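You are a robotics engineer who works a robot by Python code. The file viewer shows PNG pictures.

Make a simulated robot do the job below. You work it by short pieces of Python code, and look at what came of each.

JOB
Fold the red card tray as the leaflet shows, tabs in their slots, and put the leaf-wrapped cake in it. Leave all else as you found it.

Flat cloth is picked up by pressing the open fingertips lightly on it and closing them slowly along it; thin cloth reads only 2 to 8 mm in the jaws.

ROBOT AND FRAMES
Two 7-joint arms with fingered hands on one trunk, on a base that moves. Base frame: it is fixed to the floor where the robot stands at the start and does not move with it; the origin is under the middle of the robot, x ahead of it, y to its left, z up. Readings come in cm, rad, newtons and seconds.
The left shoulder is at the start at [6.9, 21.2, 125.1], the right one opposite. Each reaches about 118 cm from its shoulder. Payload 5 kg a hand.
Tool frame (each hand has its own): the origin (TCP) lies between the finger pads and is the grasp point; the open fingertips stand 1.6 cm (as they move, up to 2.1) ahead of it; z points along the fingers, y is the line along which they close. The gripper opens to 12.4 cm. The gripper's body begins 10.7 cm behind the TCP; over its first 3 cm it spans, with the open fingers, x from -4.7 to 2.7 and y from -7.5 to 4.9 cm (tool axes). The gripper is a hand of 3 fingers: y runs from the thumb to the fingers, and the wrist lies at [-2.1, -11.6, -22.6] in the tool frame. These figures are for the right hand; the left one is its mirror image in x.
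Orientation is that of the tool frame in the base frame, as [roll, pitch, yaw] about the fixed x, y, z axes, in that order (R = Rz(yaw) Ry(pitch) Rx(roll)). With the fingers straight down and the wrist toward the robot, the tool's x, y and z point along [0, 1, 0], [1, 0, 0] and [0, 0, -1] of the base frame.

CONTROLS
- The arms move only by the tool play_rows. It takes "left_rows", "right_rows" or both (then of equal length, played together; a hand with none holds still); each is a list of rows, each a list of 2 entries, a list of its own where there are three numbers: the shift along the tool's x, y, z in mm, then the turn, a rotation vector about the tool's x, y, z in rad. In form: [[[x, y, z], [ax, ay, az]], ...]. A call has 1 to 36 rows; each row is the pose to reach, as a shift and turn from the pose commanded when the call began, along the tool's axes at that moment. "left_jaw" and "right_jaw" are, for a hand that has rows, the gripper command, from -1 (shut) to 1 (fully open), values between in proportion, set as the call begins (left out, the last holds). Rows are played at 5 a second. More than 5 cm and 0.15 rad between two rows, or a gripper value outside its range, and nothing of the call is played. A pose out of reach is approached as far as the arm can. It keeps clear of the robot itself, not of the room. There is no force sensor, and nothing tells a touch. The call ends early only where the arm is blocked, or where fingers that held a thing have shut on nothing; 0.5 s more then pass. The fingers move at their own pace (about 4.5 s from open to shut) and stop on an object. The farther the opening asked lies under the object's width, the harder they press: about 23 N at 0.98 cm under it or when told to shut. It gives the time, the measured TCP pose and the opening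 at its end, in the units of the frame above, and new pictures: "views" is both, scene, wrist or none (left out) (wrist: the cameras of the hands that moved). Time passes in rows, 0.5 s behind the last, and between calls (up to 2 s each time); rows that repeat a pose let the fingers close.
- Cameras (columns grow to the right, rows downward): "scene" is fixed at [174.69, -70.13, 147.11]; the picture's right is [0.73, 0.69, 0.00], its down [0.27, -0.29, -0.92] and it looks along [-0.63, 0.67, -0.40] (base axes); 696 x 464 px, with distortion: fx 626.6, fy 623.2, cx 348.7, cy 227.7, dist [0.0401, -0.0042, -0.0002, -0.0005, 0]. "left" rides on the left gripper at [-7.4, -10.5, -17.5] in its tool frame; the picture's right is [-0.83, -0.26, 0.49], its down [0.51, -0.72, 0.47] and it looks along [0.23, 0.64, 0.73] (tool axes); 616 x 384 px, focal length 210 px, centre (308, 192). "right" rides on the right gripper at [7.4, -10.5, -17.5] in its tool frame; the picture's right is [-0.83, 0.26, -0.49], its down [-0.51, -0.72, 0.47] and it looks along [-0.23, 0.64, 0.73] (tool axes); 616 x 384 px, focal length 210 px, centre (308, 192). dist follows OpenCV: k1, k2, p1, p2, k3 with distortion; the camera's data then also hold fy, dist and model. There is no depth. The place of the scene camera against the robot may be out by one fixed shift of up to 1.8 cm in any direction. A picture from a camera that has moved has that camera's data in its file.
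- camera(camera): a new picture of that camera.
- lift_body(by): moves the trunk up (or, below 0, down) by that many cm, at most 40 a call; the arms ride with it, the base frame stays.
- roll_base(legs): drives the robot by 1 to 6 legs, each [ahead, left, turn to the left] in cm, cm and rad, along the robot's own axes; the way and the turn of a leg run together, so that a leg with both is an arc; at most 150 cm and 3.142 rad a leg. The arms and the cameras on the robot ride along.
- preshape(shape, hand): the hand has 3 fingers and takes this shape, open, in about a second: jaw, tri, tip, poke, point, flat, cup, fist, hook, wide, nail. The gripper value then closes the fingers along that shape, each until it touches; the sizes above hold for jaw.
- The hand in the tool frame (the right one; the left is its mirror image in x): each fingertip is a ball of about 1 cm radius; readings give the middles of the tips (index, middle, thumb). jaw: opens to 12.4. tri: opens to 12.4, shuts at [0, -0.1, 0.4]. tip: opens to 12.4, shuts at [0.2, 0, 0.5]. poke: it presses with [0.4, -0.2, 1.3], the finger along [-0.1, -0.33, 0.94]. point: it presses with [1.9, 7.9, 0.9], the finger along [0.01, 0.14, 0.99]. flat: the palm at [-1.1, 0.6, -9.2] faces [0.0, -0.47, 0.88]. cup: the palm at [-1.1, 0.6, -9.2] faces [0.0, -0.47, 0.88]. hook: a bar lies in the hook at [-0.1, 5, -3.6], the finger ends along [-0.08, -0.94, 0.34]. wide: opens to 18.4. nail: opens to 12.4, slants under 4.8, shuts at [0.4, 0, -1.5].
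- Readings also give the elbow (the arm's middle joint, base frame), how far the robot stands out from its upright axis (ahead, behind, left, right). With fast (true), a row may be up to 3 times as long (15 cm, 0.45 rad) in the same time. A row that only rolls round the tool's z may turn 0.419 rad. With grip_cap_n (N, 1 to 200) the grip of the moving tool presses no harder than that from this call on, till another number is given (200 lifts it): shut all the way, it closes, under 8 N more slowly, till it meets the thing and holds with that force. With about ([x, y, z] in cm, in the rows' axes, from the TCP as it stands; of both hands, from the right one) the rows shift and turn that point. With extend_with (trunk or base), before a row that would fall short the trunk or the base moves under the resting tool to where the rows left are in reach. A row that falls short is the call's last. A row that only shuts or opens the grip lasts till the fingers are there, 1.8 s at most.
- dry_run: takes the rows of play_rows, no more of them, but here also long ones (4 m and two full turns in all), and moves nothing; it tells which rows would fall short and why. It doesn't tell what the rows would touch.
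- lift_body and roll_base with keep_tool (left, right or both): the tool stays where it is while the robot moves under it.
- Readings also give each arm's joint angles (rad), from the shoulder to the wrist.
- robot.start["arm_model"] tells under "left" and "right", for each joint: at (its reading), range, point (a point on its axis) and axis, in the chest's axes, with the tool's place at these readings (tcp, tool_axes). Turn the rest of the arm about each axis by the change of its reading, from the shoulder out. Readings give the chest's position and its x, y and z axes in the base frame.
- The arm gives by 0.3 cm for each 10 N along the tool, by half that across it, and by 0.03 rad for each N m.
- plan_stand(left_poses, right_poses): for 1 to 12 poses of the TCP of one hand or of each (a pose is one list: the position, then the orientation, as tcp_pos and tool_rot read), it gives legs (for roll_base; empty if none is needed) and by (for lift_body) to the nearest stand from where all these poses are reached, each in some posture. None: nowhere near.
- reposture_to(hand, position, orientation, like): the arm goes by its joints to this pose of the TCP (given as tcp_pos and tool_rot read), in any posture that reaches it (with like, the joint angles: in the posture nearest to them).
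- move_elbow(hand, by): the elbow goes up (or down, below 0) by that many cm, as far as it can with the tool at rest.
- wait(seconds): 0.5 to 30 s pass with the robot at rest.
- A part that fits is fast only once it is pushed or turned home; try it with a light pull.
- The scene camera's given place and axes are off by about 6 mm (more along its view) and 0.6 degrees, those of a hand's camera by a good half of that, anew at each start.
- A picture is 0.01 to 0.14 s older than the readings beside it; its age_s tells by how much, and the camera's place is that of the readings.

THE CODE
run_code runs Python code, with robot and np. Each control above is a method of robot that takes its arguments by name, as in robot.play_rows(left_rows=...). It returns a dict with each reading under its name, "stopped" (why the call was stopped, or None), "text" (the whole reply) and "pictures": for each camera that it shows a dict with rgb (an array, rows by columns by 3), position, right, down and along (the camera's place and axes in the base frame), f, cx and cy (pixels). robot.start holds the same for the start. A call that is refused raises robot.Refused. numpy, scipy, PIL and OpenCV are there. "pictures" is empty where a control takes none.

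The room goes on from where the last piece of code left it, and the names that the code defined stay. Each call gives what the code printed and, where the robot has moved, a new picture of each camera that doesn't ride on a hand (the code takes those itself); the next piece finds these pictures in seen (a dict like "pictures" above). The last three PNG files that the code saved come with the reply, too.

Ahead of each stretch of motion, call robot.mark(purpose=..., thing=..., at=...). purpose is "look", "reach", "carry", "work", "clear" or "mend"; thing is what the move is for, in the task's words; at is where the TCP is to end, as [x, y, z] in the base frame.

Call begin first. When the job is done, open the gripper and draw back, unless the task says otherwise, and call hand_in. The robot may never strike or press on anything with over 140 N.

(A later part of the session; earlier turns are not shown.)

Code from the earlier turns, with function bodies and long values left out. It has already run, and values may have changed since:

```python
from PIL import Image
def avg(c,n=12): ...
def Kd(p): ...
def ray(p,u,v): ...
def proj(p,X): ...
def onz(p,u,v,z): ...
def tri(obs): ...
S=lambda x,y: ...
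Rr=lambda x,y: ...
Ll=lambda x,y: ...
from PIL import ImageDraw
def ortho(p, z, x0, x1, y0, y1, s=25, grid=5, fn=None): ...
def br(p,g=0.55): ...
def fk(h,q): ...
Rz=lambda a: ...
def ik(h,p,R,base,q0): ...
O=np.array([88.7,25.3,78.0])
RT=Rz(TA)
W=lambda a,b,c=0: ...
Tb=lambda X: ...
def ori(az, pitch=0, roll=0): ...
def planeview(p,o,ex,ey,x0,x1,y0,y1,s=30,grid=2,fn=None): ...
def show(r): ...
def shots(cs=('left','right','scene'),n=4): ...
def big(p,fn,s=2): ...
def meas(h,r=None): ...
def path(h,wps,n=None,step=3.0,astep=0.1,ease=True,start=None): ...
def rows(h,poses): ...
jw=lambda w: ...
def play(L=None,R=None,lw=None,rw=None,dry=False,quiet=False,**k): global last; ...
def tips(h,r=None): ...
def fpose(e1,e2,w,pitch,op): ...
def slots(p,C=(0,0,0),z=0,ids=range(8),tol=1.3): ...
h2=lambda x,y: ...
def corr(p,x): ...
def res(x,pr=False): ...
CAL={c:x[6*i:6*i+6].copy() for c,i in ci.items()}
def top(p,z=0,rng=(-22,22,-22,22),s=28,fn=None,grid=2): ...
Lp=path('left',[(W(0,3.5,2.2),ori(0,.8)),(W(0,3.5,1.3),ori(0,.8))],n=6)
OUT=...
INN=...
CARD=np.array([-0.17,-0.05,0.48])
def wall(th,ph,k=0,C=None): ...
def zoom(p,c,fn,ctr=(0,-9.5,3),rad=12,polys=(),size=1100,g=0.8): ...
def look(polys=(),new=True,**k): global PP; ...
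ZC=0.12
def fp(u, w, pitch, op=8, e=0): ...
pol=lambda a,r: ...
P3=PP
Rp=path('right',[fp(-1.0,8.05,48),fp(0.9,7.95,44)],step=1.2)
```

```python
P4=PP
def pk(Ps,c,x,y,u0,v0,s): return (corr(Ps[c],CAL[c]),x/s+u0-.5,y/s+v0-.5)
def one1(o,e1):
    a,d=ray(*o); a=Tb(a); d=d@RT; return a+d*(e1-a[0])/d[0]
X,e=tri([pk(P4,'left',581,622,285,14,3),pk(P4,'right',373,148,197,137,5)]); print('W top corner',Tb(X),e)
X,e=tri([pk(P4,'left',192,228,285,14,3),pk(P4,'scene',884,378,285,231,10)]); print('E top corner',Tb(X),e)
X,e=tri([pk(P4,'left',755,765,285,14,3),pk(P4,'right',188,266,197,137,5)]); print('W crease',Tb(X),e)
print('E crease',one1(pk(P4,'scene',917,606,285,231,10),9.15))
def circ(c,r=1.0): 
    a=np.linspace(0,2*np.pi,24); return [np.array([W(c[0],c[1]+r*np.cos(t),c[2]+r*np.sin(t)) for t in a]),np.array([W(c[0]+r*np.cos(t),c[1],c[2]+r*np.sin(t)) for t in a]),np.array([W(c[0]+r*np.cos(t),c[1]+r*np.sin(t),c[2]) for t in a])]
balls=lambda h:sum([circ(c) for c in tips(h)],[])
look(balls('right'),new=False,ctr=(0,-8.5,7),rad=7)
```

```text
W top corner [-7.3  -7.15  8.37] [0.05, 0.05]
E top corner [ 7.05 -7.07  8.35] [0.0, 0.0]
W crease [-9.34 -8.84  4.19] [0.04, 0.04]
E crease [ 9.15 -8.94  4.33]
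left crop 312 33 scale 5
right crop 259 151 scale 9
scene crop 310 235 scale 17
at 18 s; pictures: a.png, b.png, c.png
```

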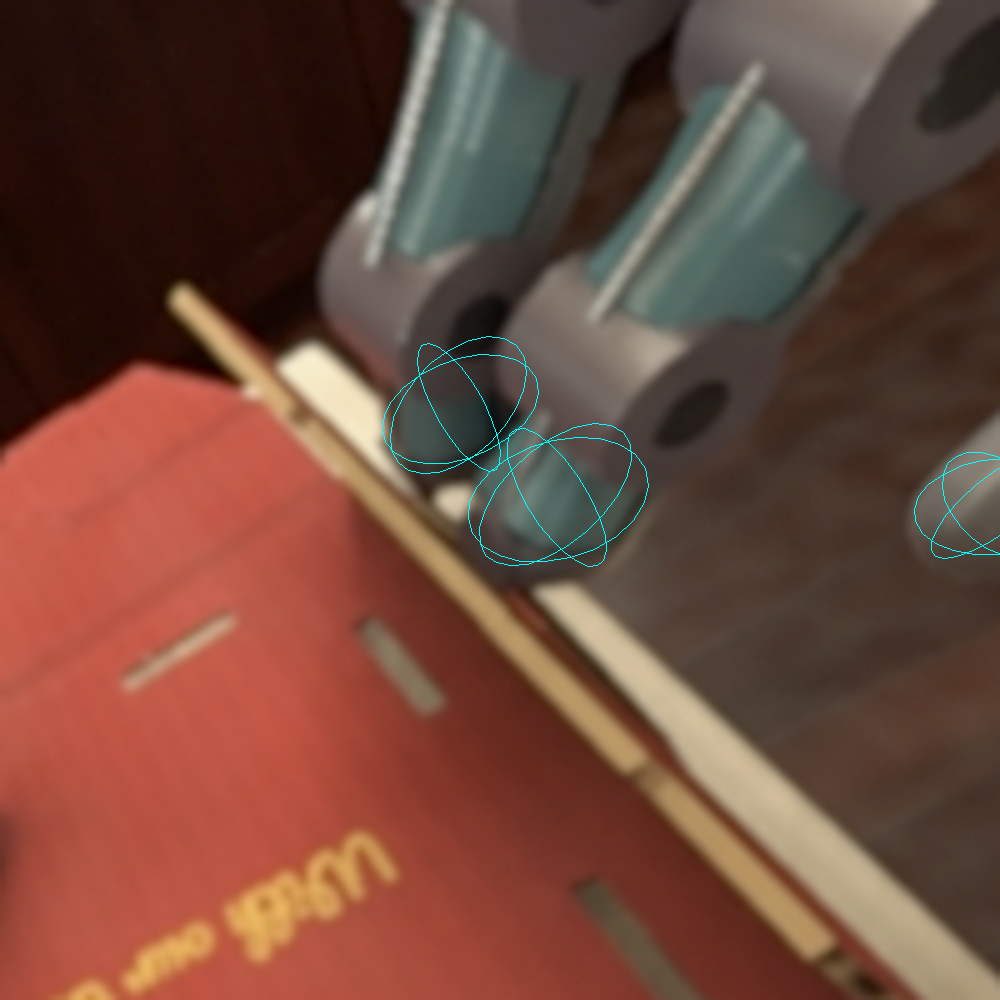

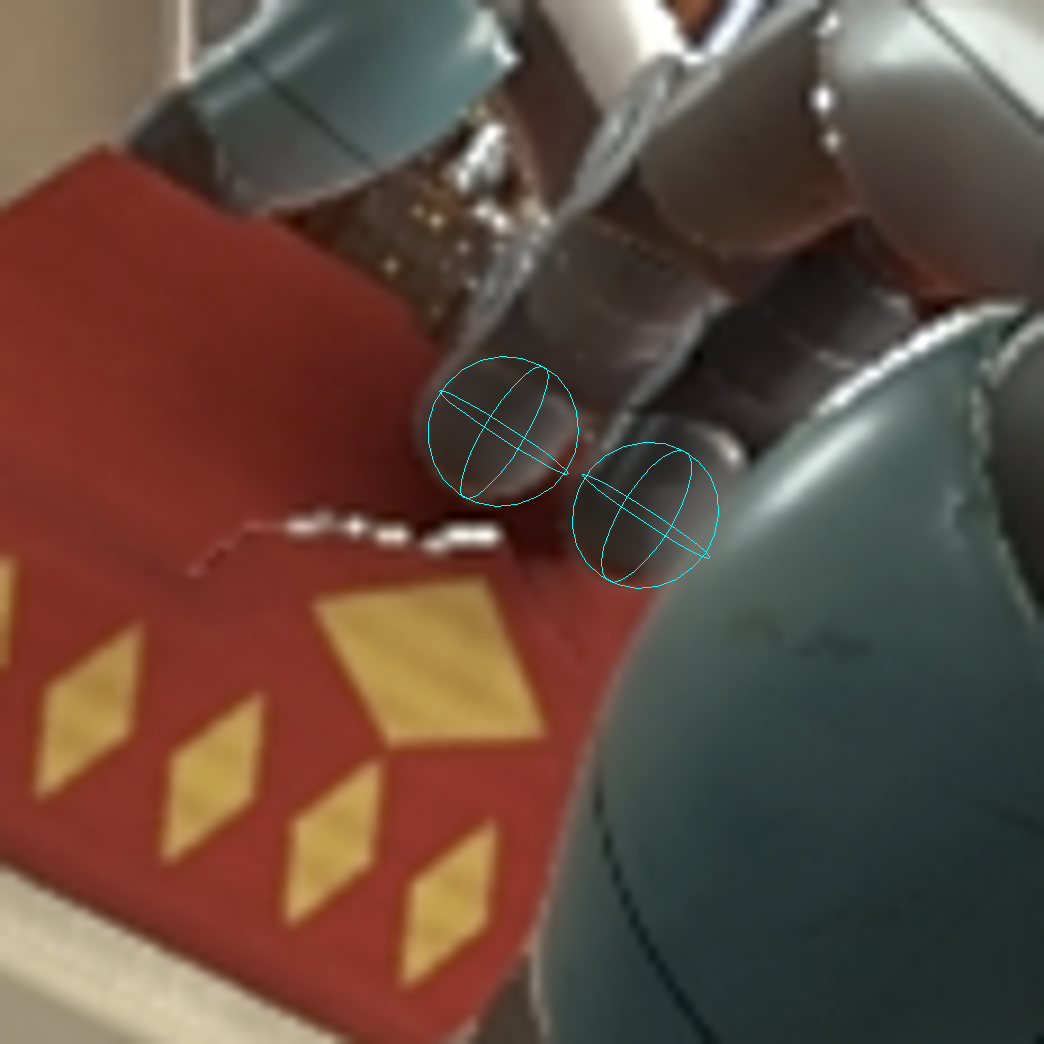

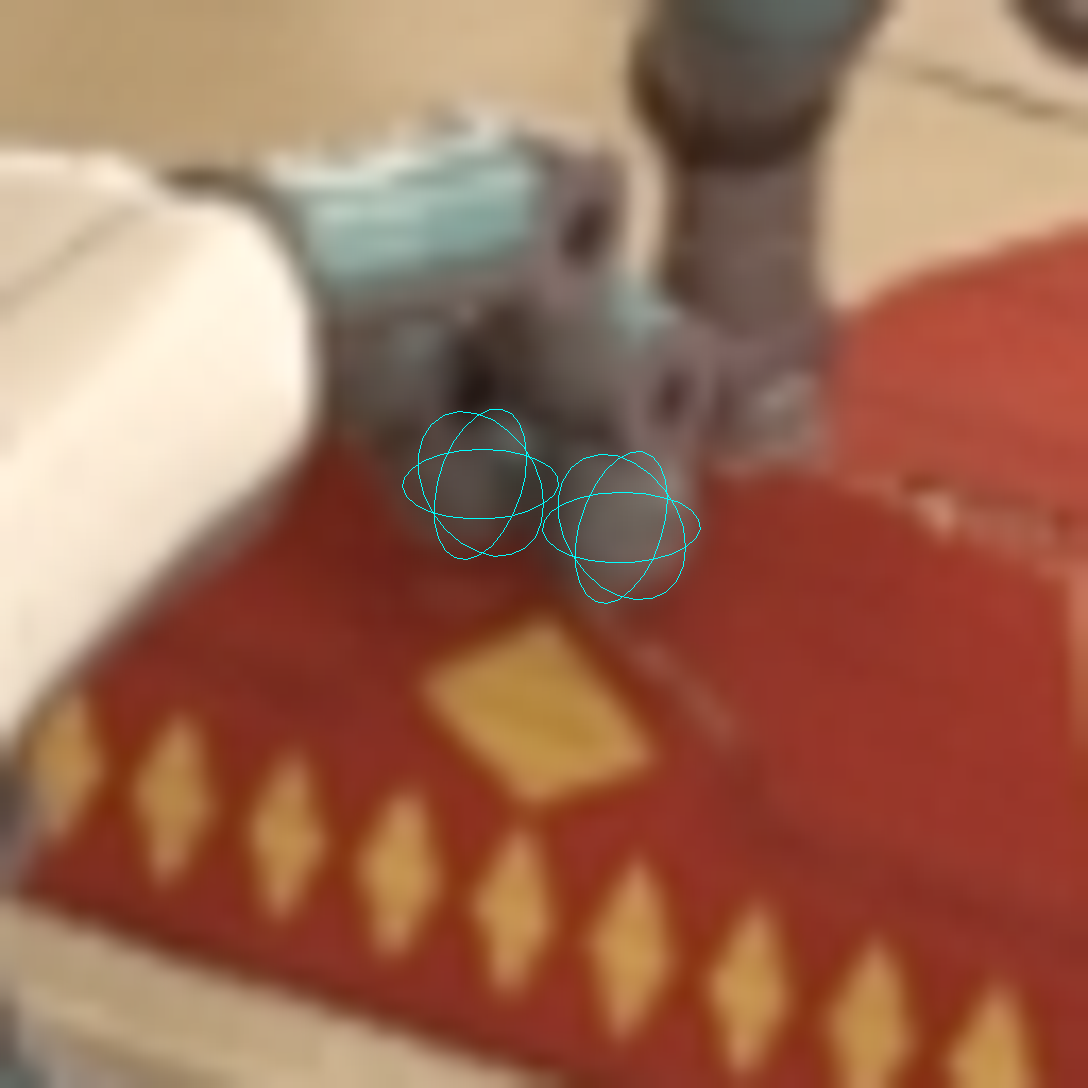

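```python
X,e=tri([pk(P3,'left',320,128,285,14,3),pk(P3,'scene',765,452,285,231,10)]); print('P3 E top corner',Tb(X),e,one1(pk(P3,'scene',868,645,285,231,10),9.15))
ZC=0.0
Rp=path('right',[fp(1.6,8.8,32),fp(2.5,9.3,20)],step=1.2)
robot.mark(purpose='work',thing='red card tray, first wall',at=Rp[-1][0].tolist())
play(R=Rp); look(wall(104,11)+balls('right'),ctr=(-1,-8.5,5),rad=11)
```

```text
P3 E top corner [  7.04 -11.33   8.49] [0.13, 0.13] [  9.15 -10.81   4.25]
stopped None t 19.1
left T [0.14 3.45 1.82] err [ 0.14 -0.05  0.52] aerr [ 0.1  0.4 -0.2] w 8.78 elb [-54.49  -3.93  20.96] q [0.831, 0.333, -0.635, 1.377, 0.712, -1.068, -0.199] 
   tips [[-0.84, 5.43, 0.54], [1.51, 5.45, 0.45], [0.03, -5.48, 0.31]] T [[5.57, 2.59, 1.31], [5.6, 4.94, 1.41], [-5.34, 3.5, 1.47]]
right T [ -0.56 -11.86   8.02] err [-0.14  0.03 -0.1 ] aerr [ 0.1  0.1 -0. ] w 8.24 elb [ -9.39 -73.44  22.41] q [0.675, 0.641, -0.714, 1.772, 1.026, -0.719, -0.305] 
   tips [[0.94, 4.94, 0.55], [-1.51, 4.88, 0.43], [0.03, -5.08, 0.44]] T [[-1.54, -7.05, 9.21], [0.91, -7.12, 9.29], [-0.56, -16.48, 5.86]]
left crop 275 10 scale 3
right crop 205 136 scale 6
scene crop 288 224 scale 11
at 19 s; pictures: scene, a.png, b.png, c.png
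```

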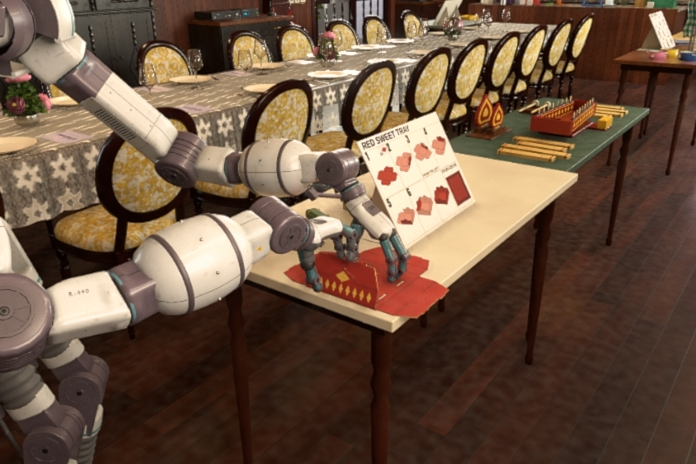

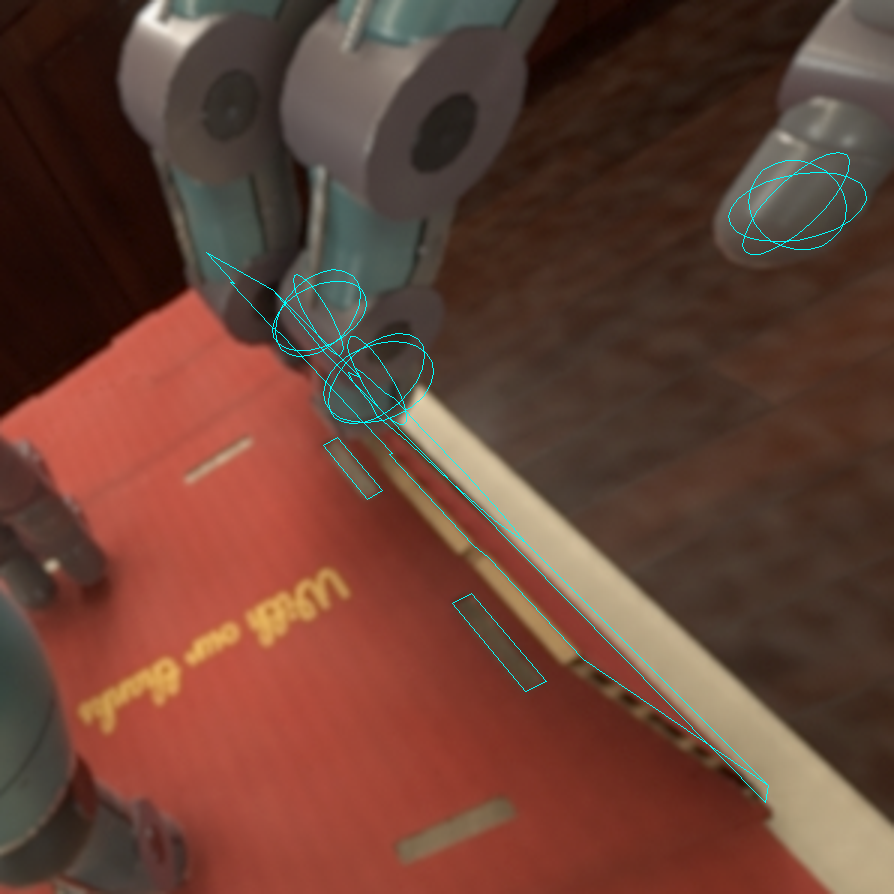

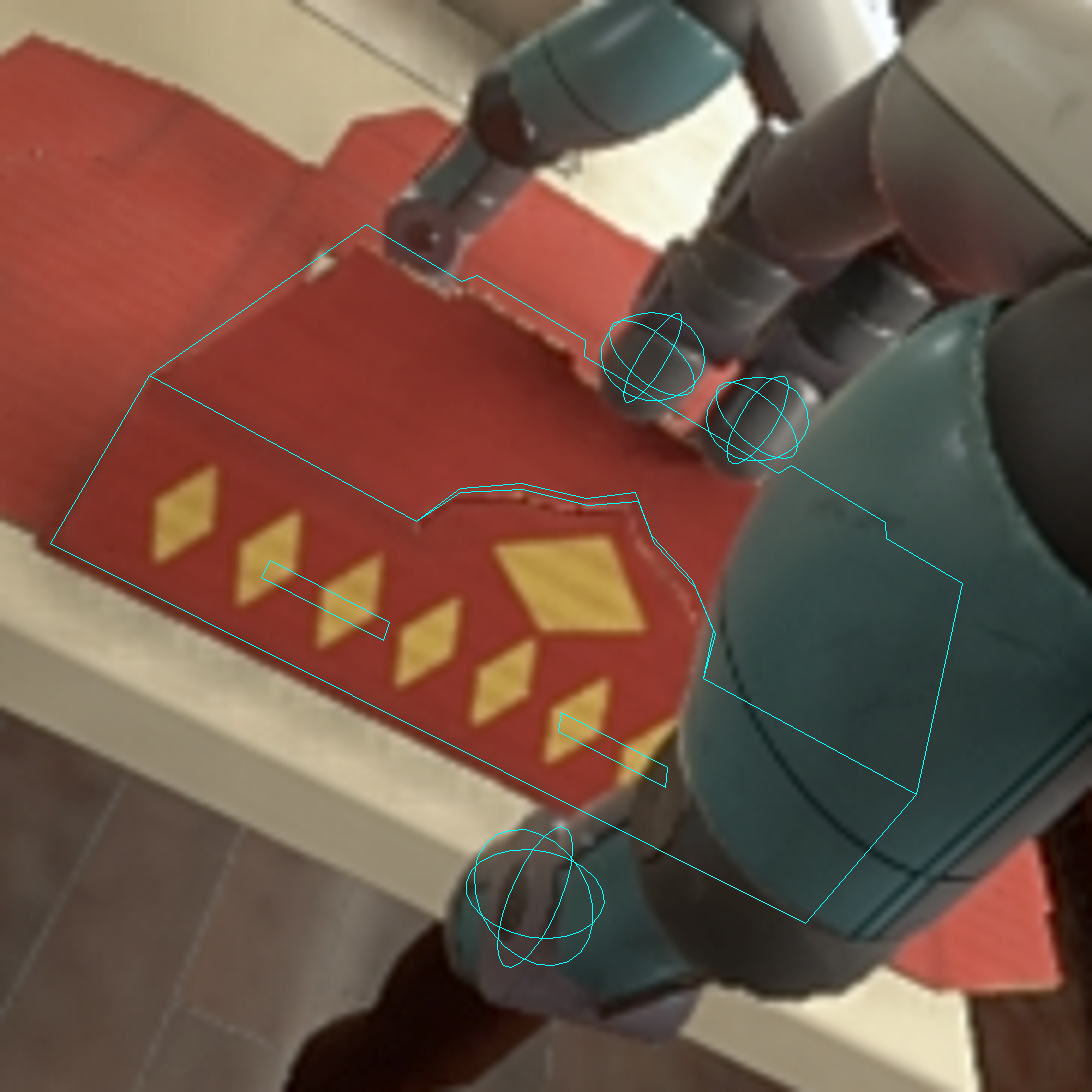

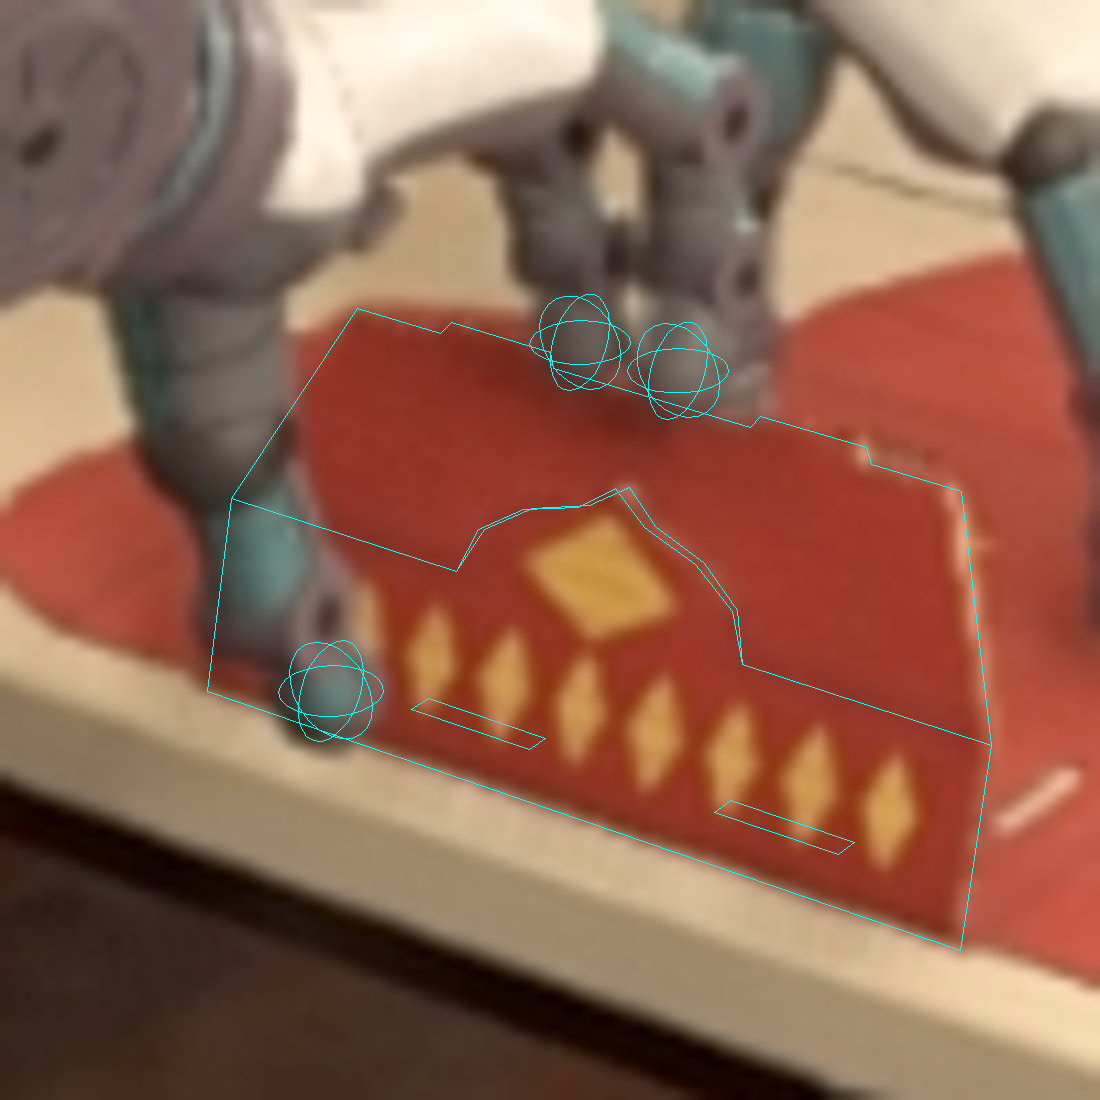

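```python
P5=PP
X,e=tri([pk(P5,'left',579,655,275,10,3),pk(P5,'right',356,246,205,136,6)]); print('W top corner',Tb(X),e)
Rp=path('right',[fp(2.8,9.38,18)],n=1)
play(R=Rp); look(wall(104,11)+balls('right'),ctr=(-3,-7.5,7),rad=7)
```

```text
W top corner [-7.34 -6.79  7.77] [0.08, 0.08]
stopped None t 19.9
left T [0.15 3.45 1.82] err [ 0.15 -0.05  0.52] aerr [ 0.1  0.4 -0.2] w 8.78 elb [-54.49  -3.93  20.96] q [0.831, 0.333, -0.634, 1.377, 0.712, -1.068, -0.199] 
   tips [[-0.84, 5.43, 0.54], [1.51, 5.45, 0.45], [0.03, -5.48, 0.31]] T [[5.58, 2.59, 1.32], [5.61, 4.94, 1.41], [-5.33, 3.5, 1.47]]
right T [ -0.57 -11.77   8.27] err [-0.15 -0.14 -0.1 ] aerr [-0.2 -0.1 -0.1] w 8.24 elb [ -8.58 -72.54  22.74] q [0.7, 0.63, -0.721, 1.773, 0.995, -0.771, -0.271] 
   tips [[0.94, 4.94, 0.55], [-1.46, 5.05, 0.51], [0.03, -5.08, 0.44]] T [[-1.55, -6.91, 9.25], [0.85, -6.8, 9.33], [-0.56, -16.48, 6.3]]
left crop 312 55 scale 4
right crop 230 145 scale 9
scene crop 302 231 scale 17
at 20 s; pictures: scene, a.png, b.png, c.png
```

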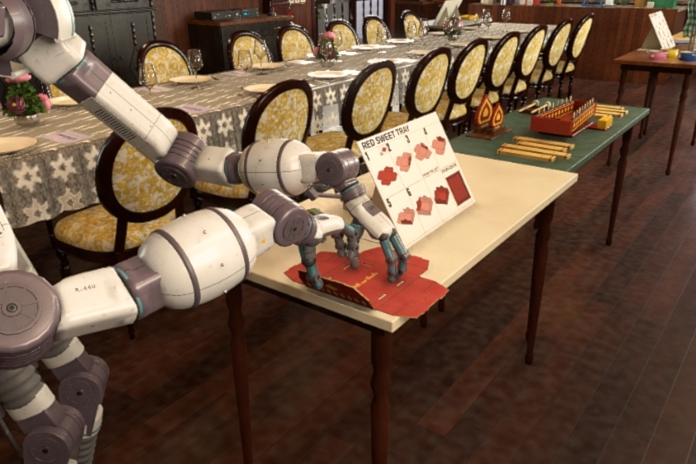

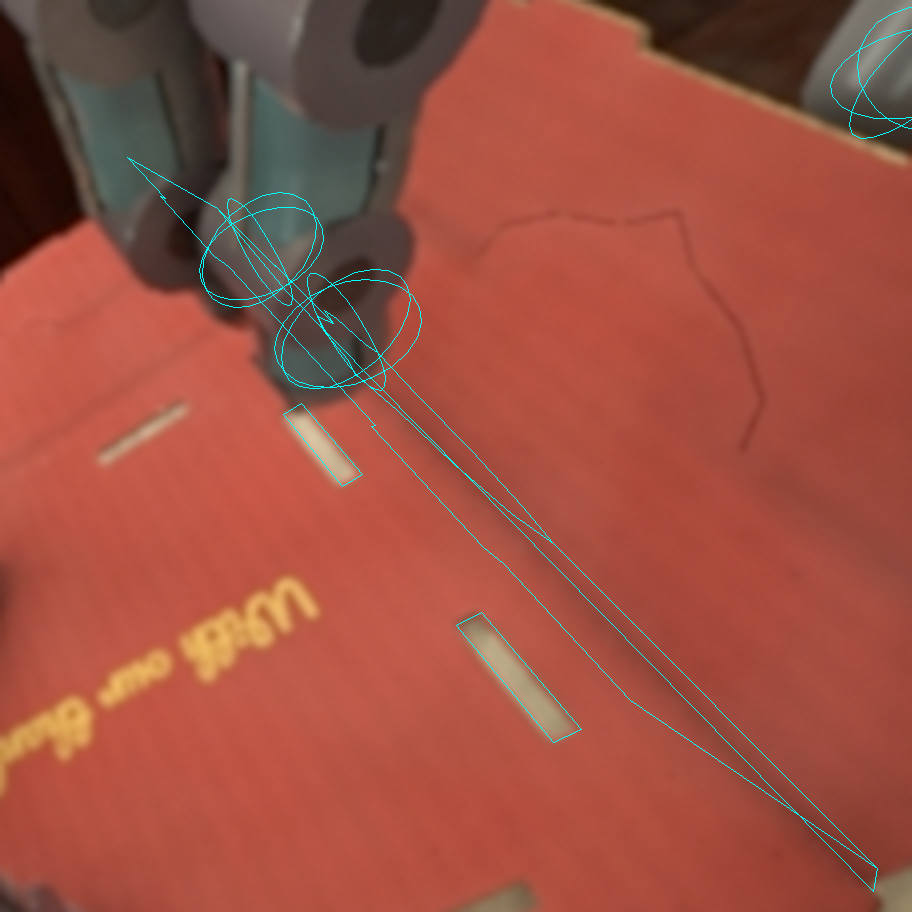

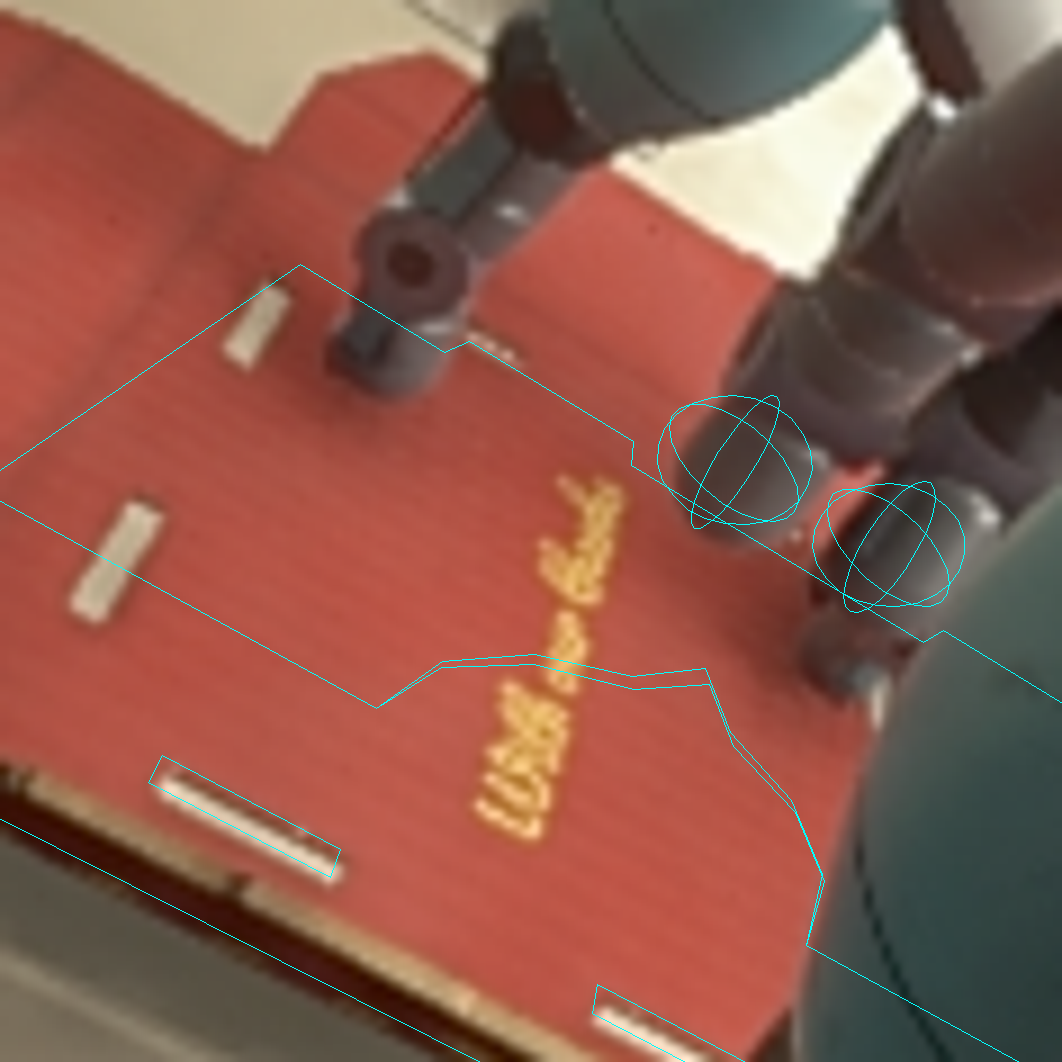

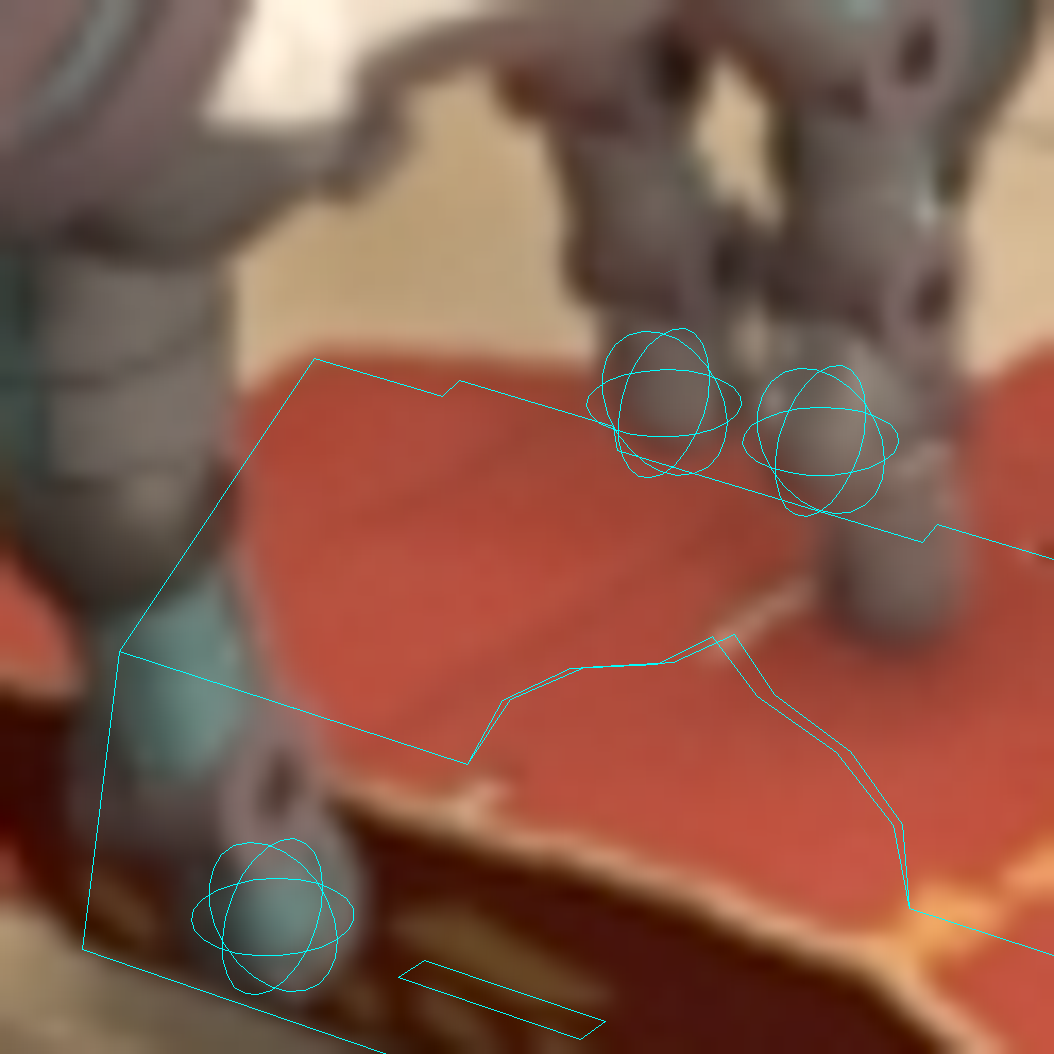

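```python
P6=PP
look(wall(40,0)+balls('right'),ctr=(-1,-12,4),rad=14)
```

```text
left crop 280 0 scale 2
right crop 154 127 scale 4
scene crop 265 221 scale 8
at 20 s; pictures: a.png, b.png, c.png
```

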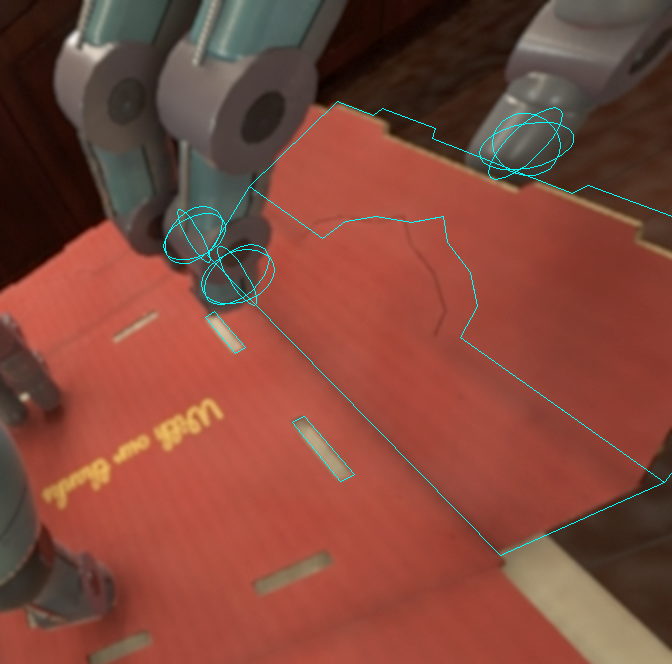

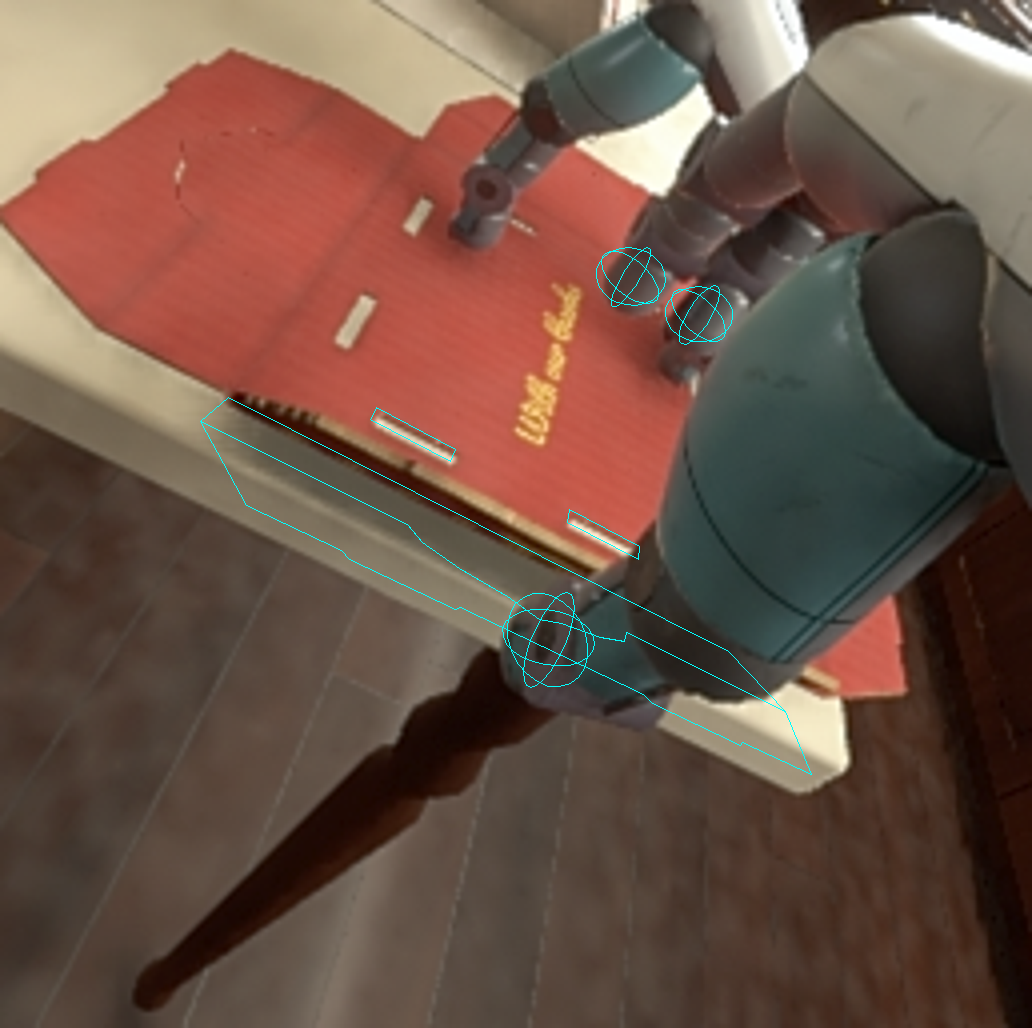

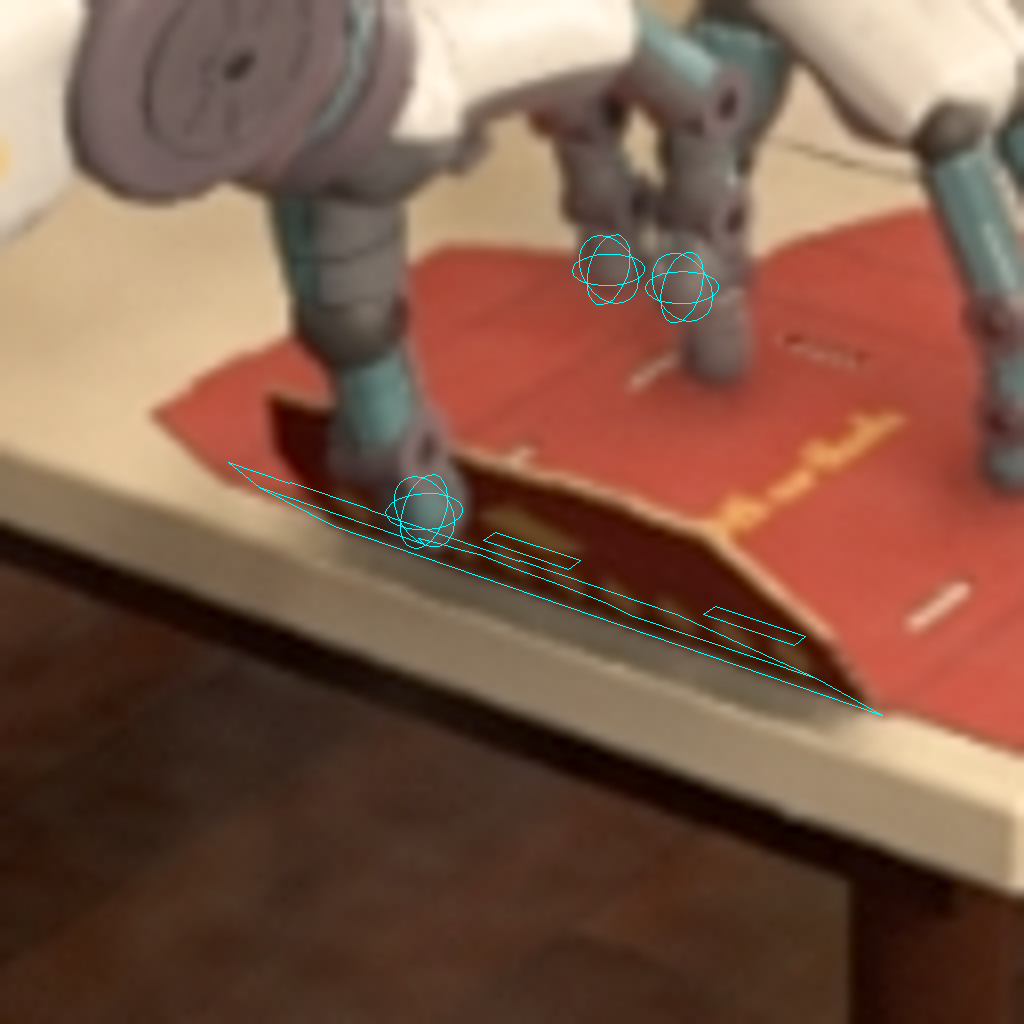

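```python
def UW(X):
    X=np.array(X,float); c=Rz(-CARD[2])[:2,:2]@(X[:2]-CARD[:2]); return np.array([c[0],c[1]+9.5,X[2]])
print(UW(one1(pk(P6,'scene',832,640,265,221,8),9.15)),UW(one1(pk(P6,'scene',708,530,265,221,8),7.2)),UW(one1(pk(P6,'scene',271,393,265,221,8),-7.4)))
HZ=0.0; TH=0.25
def slab(th,ph,k=0,C=None,off=(0,)):
    C=CARD if C is None else C
    a,b=np.radians([th,th+ph]); d1=np.array([0,-np.cos(a),np.sin(a)]); d2=np.array([0,-np.cos(b),np.sin(b)]); o=np.array([0,-9.5,HZ]); ex=np.array([1.,0,0])
    n1=np.array([0,np.sin(a),np.cos(a)]); n2=np.array([0,np.sin(b),np.cos(b)]); L=[]
    for f in off:
        L+=[o+OUT[:,:1]*ex+OUT[:,1:]*d1+f*n1,o+4.2*d1+INN[:,:1]*ex+INN[:,1:]*d2+f*n2]
    return [O+(Q@Rz(C[2]+90*k).T+[C[0],C[1],0])@RT.T for Q in L]
INN[:,1]=np.where(INN[:,1]>4,INN[:,1]-0.08,INN[:,1])
look(slab(50,7,off=(-.12,.12)),new=False,ctr=(-1,-12,4),rad=11,size=1500)
```

```text
[ 9.22 -2.38  3.43] [ 7.25 -5.15  7.34] [-7.35 -4.84  6.93]
left crop 321 0 scale 5
right crop 182 155 scale 7
scene crop 279 235 scale 15
at 20 s; pictures: a.png, b.png, c.png
```

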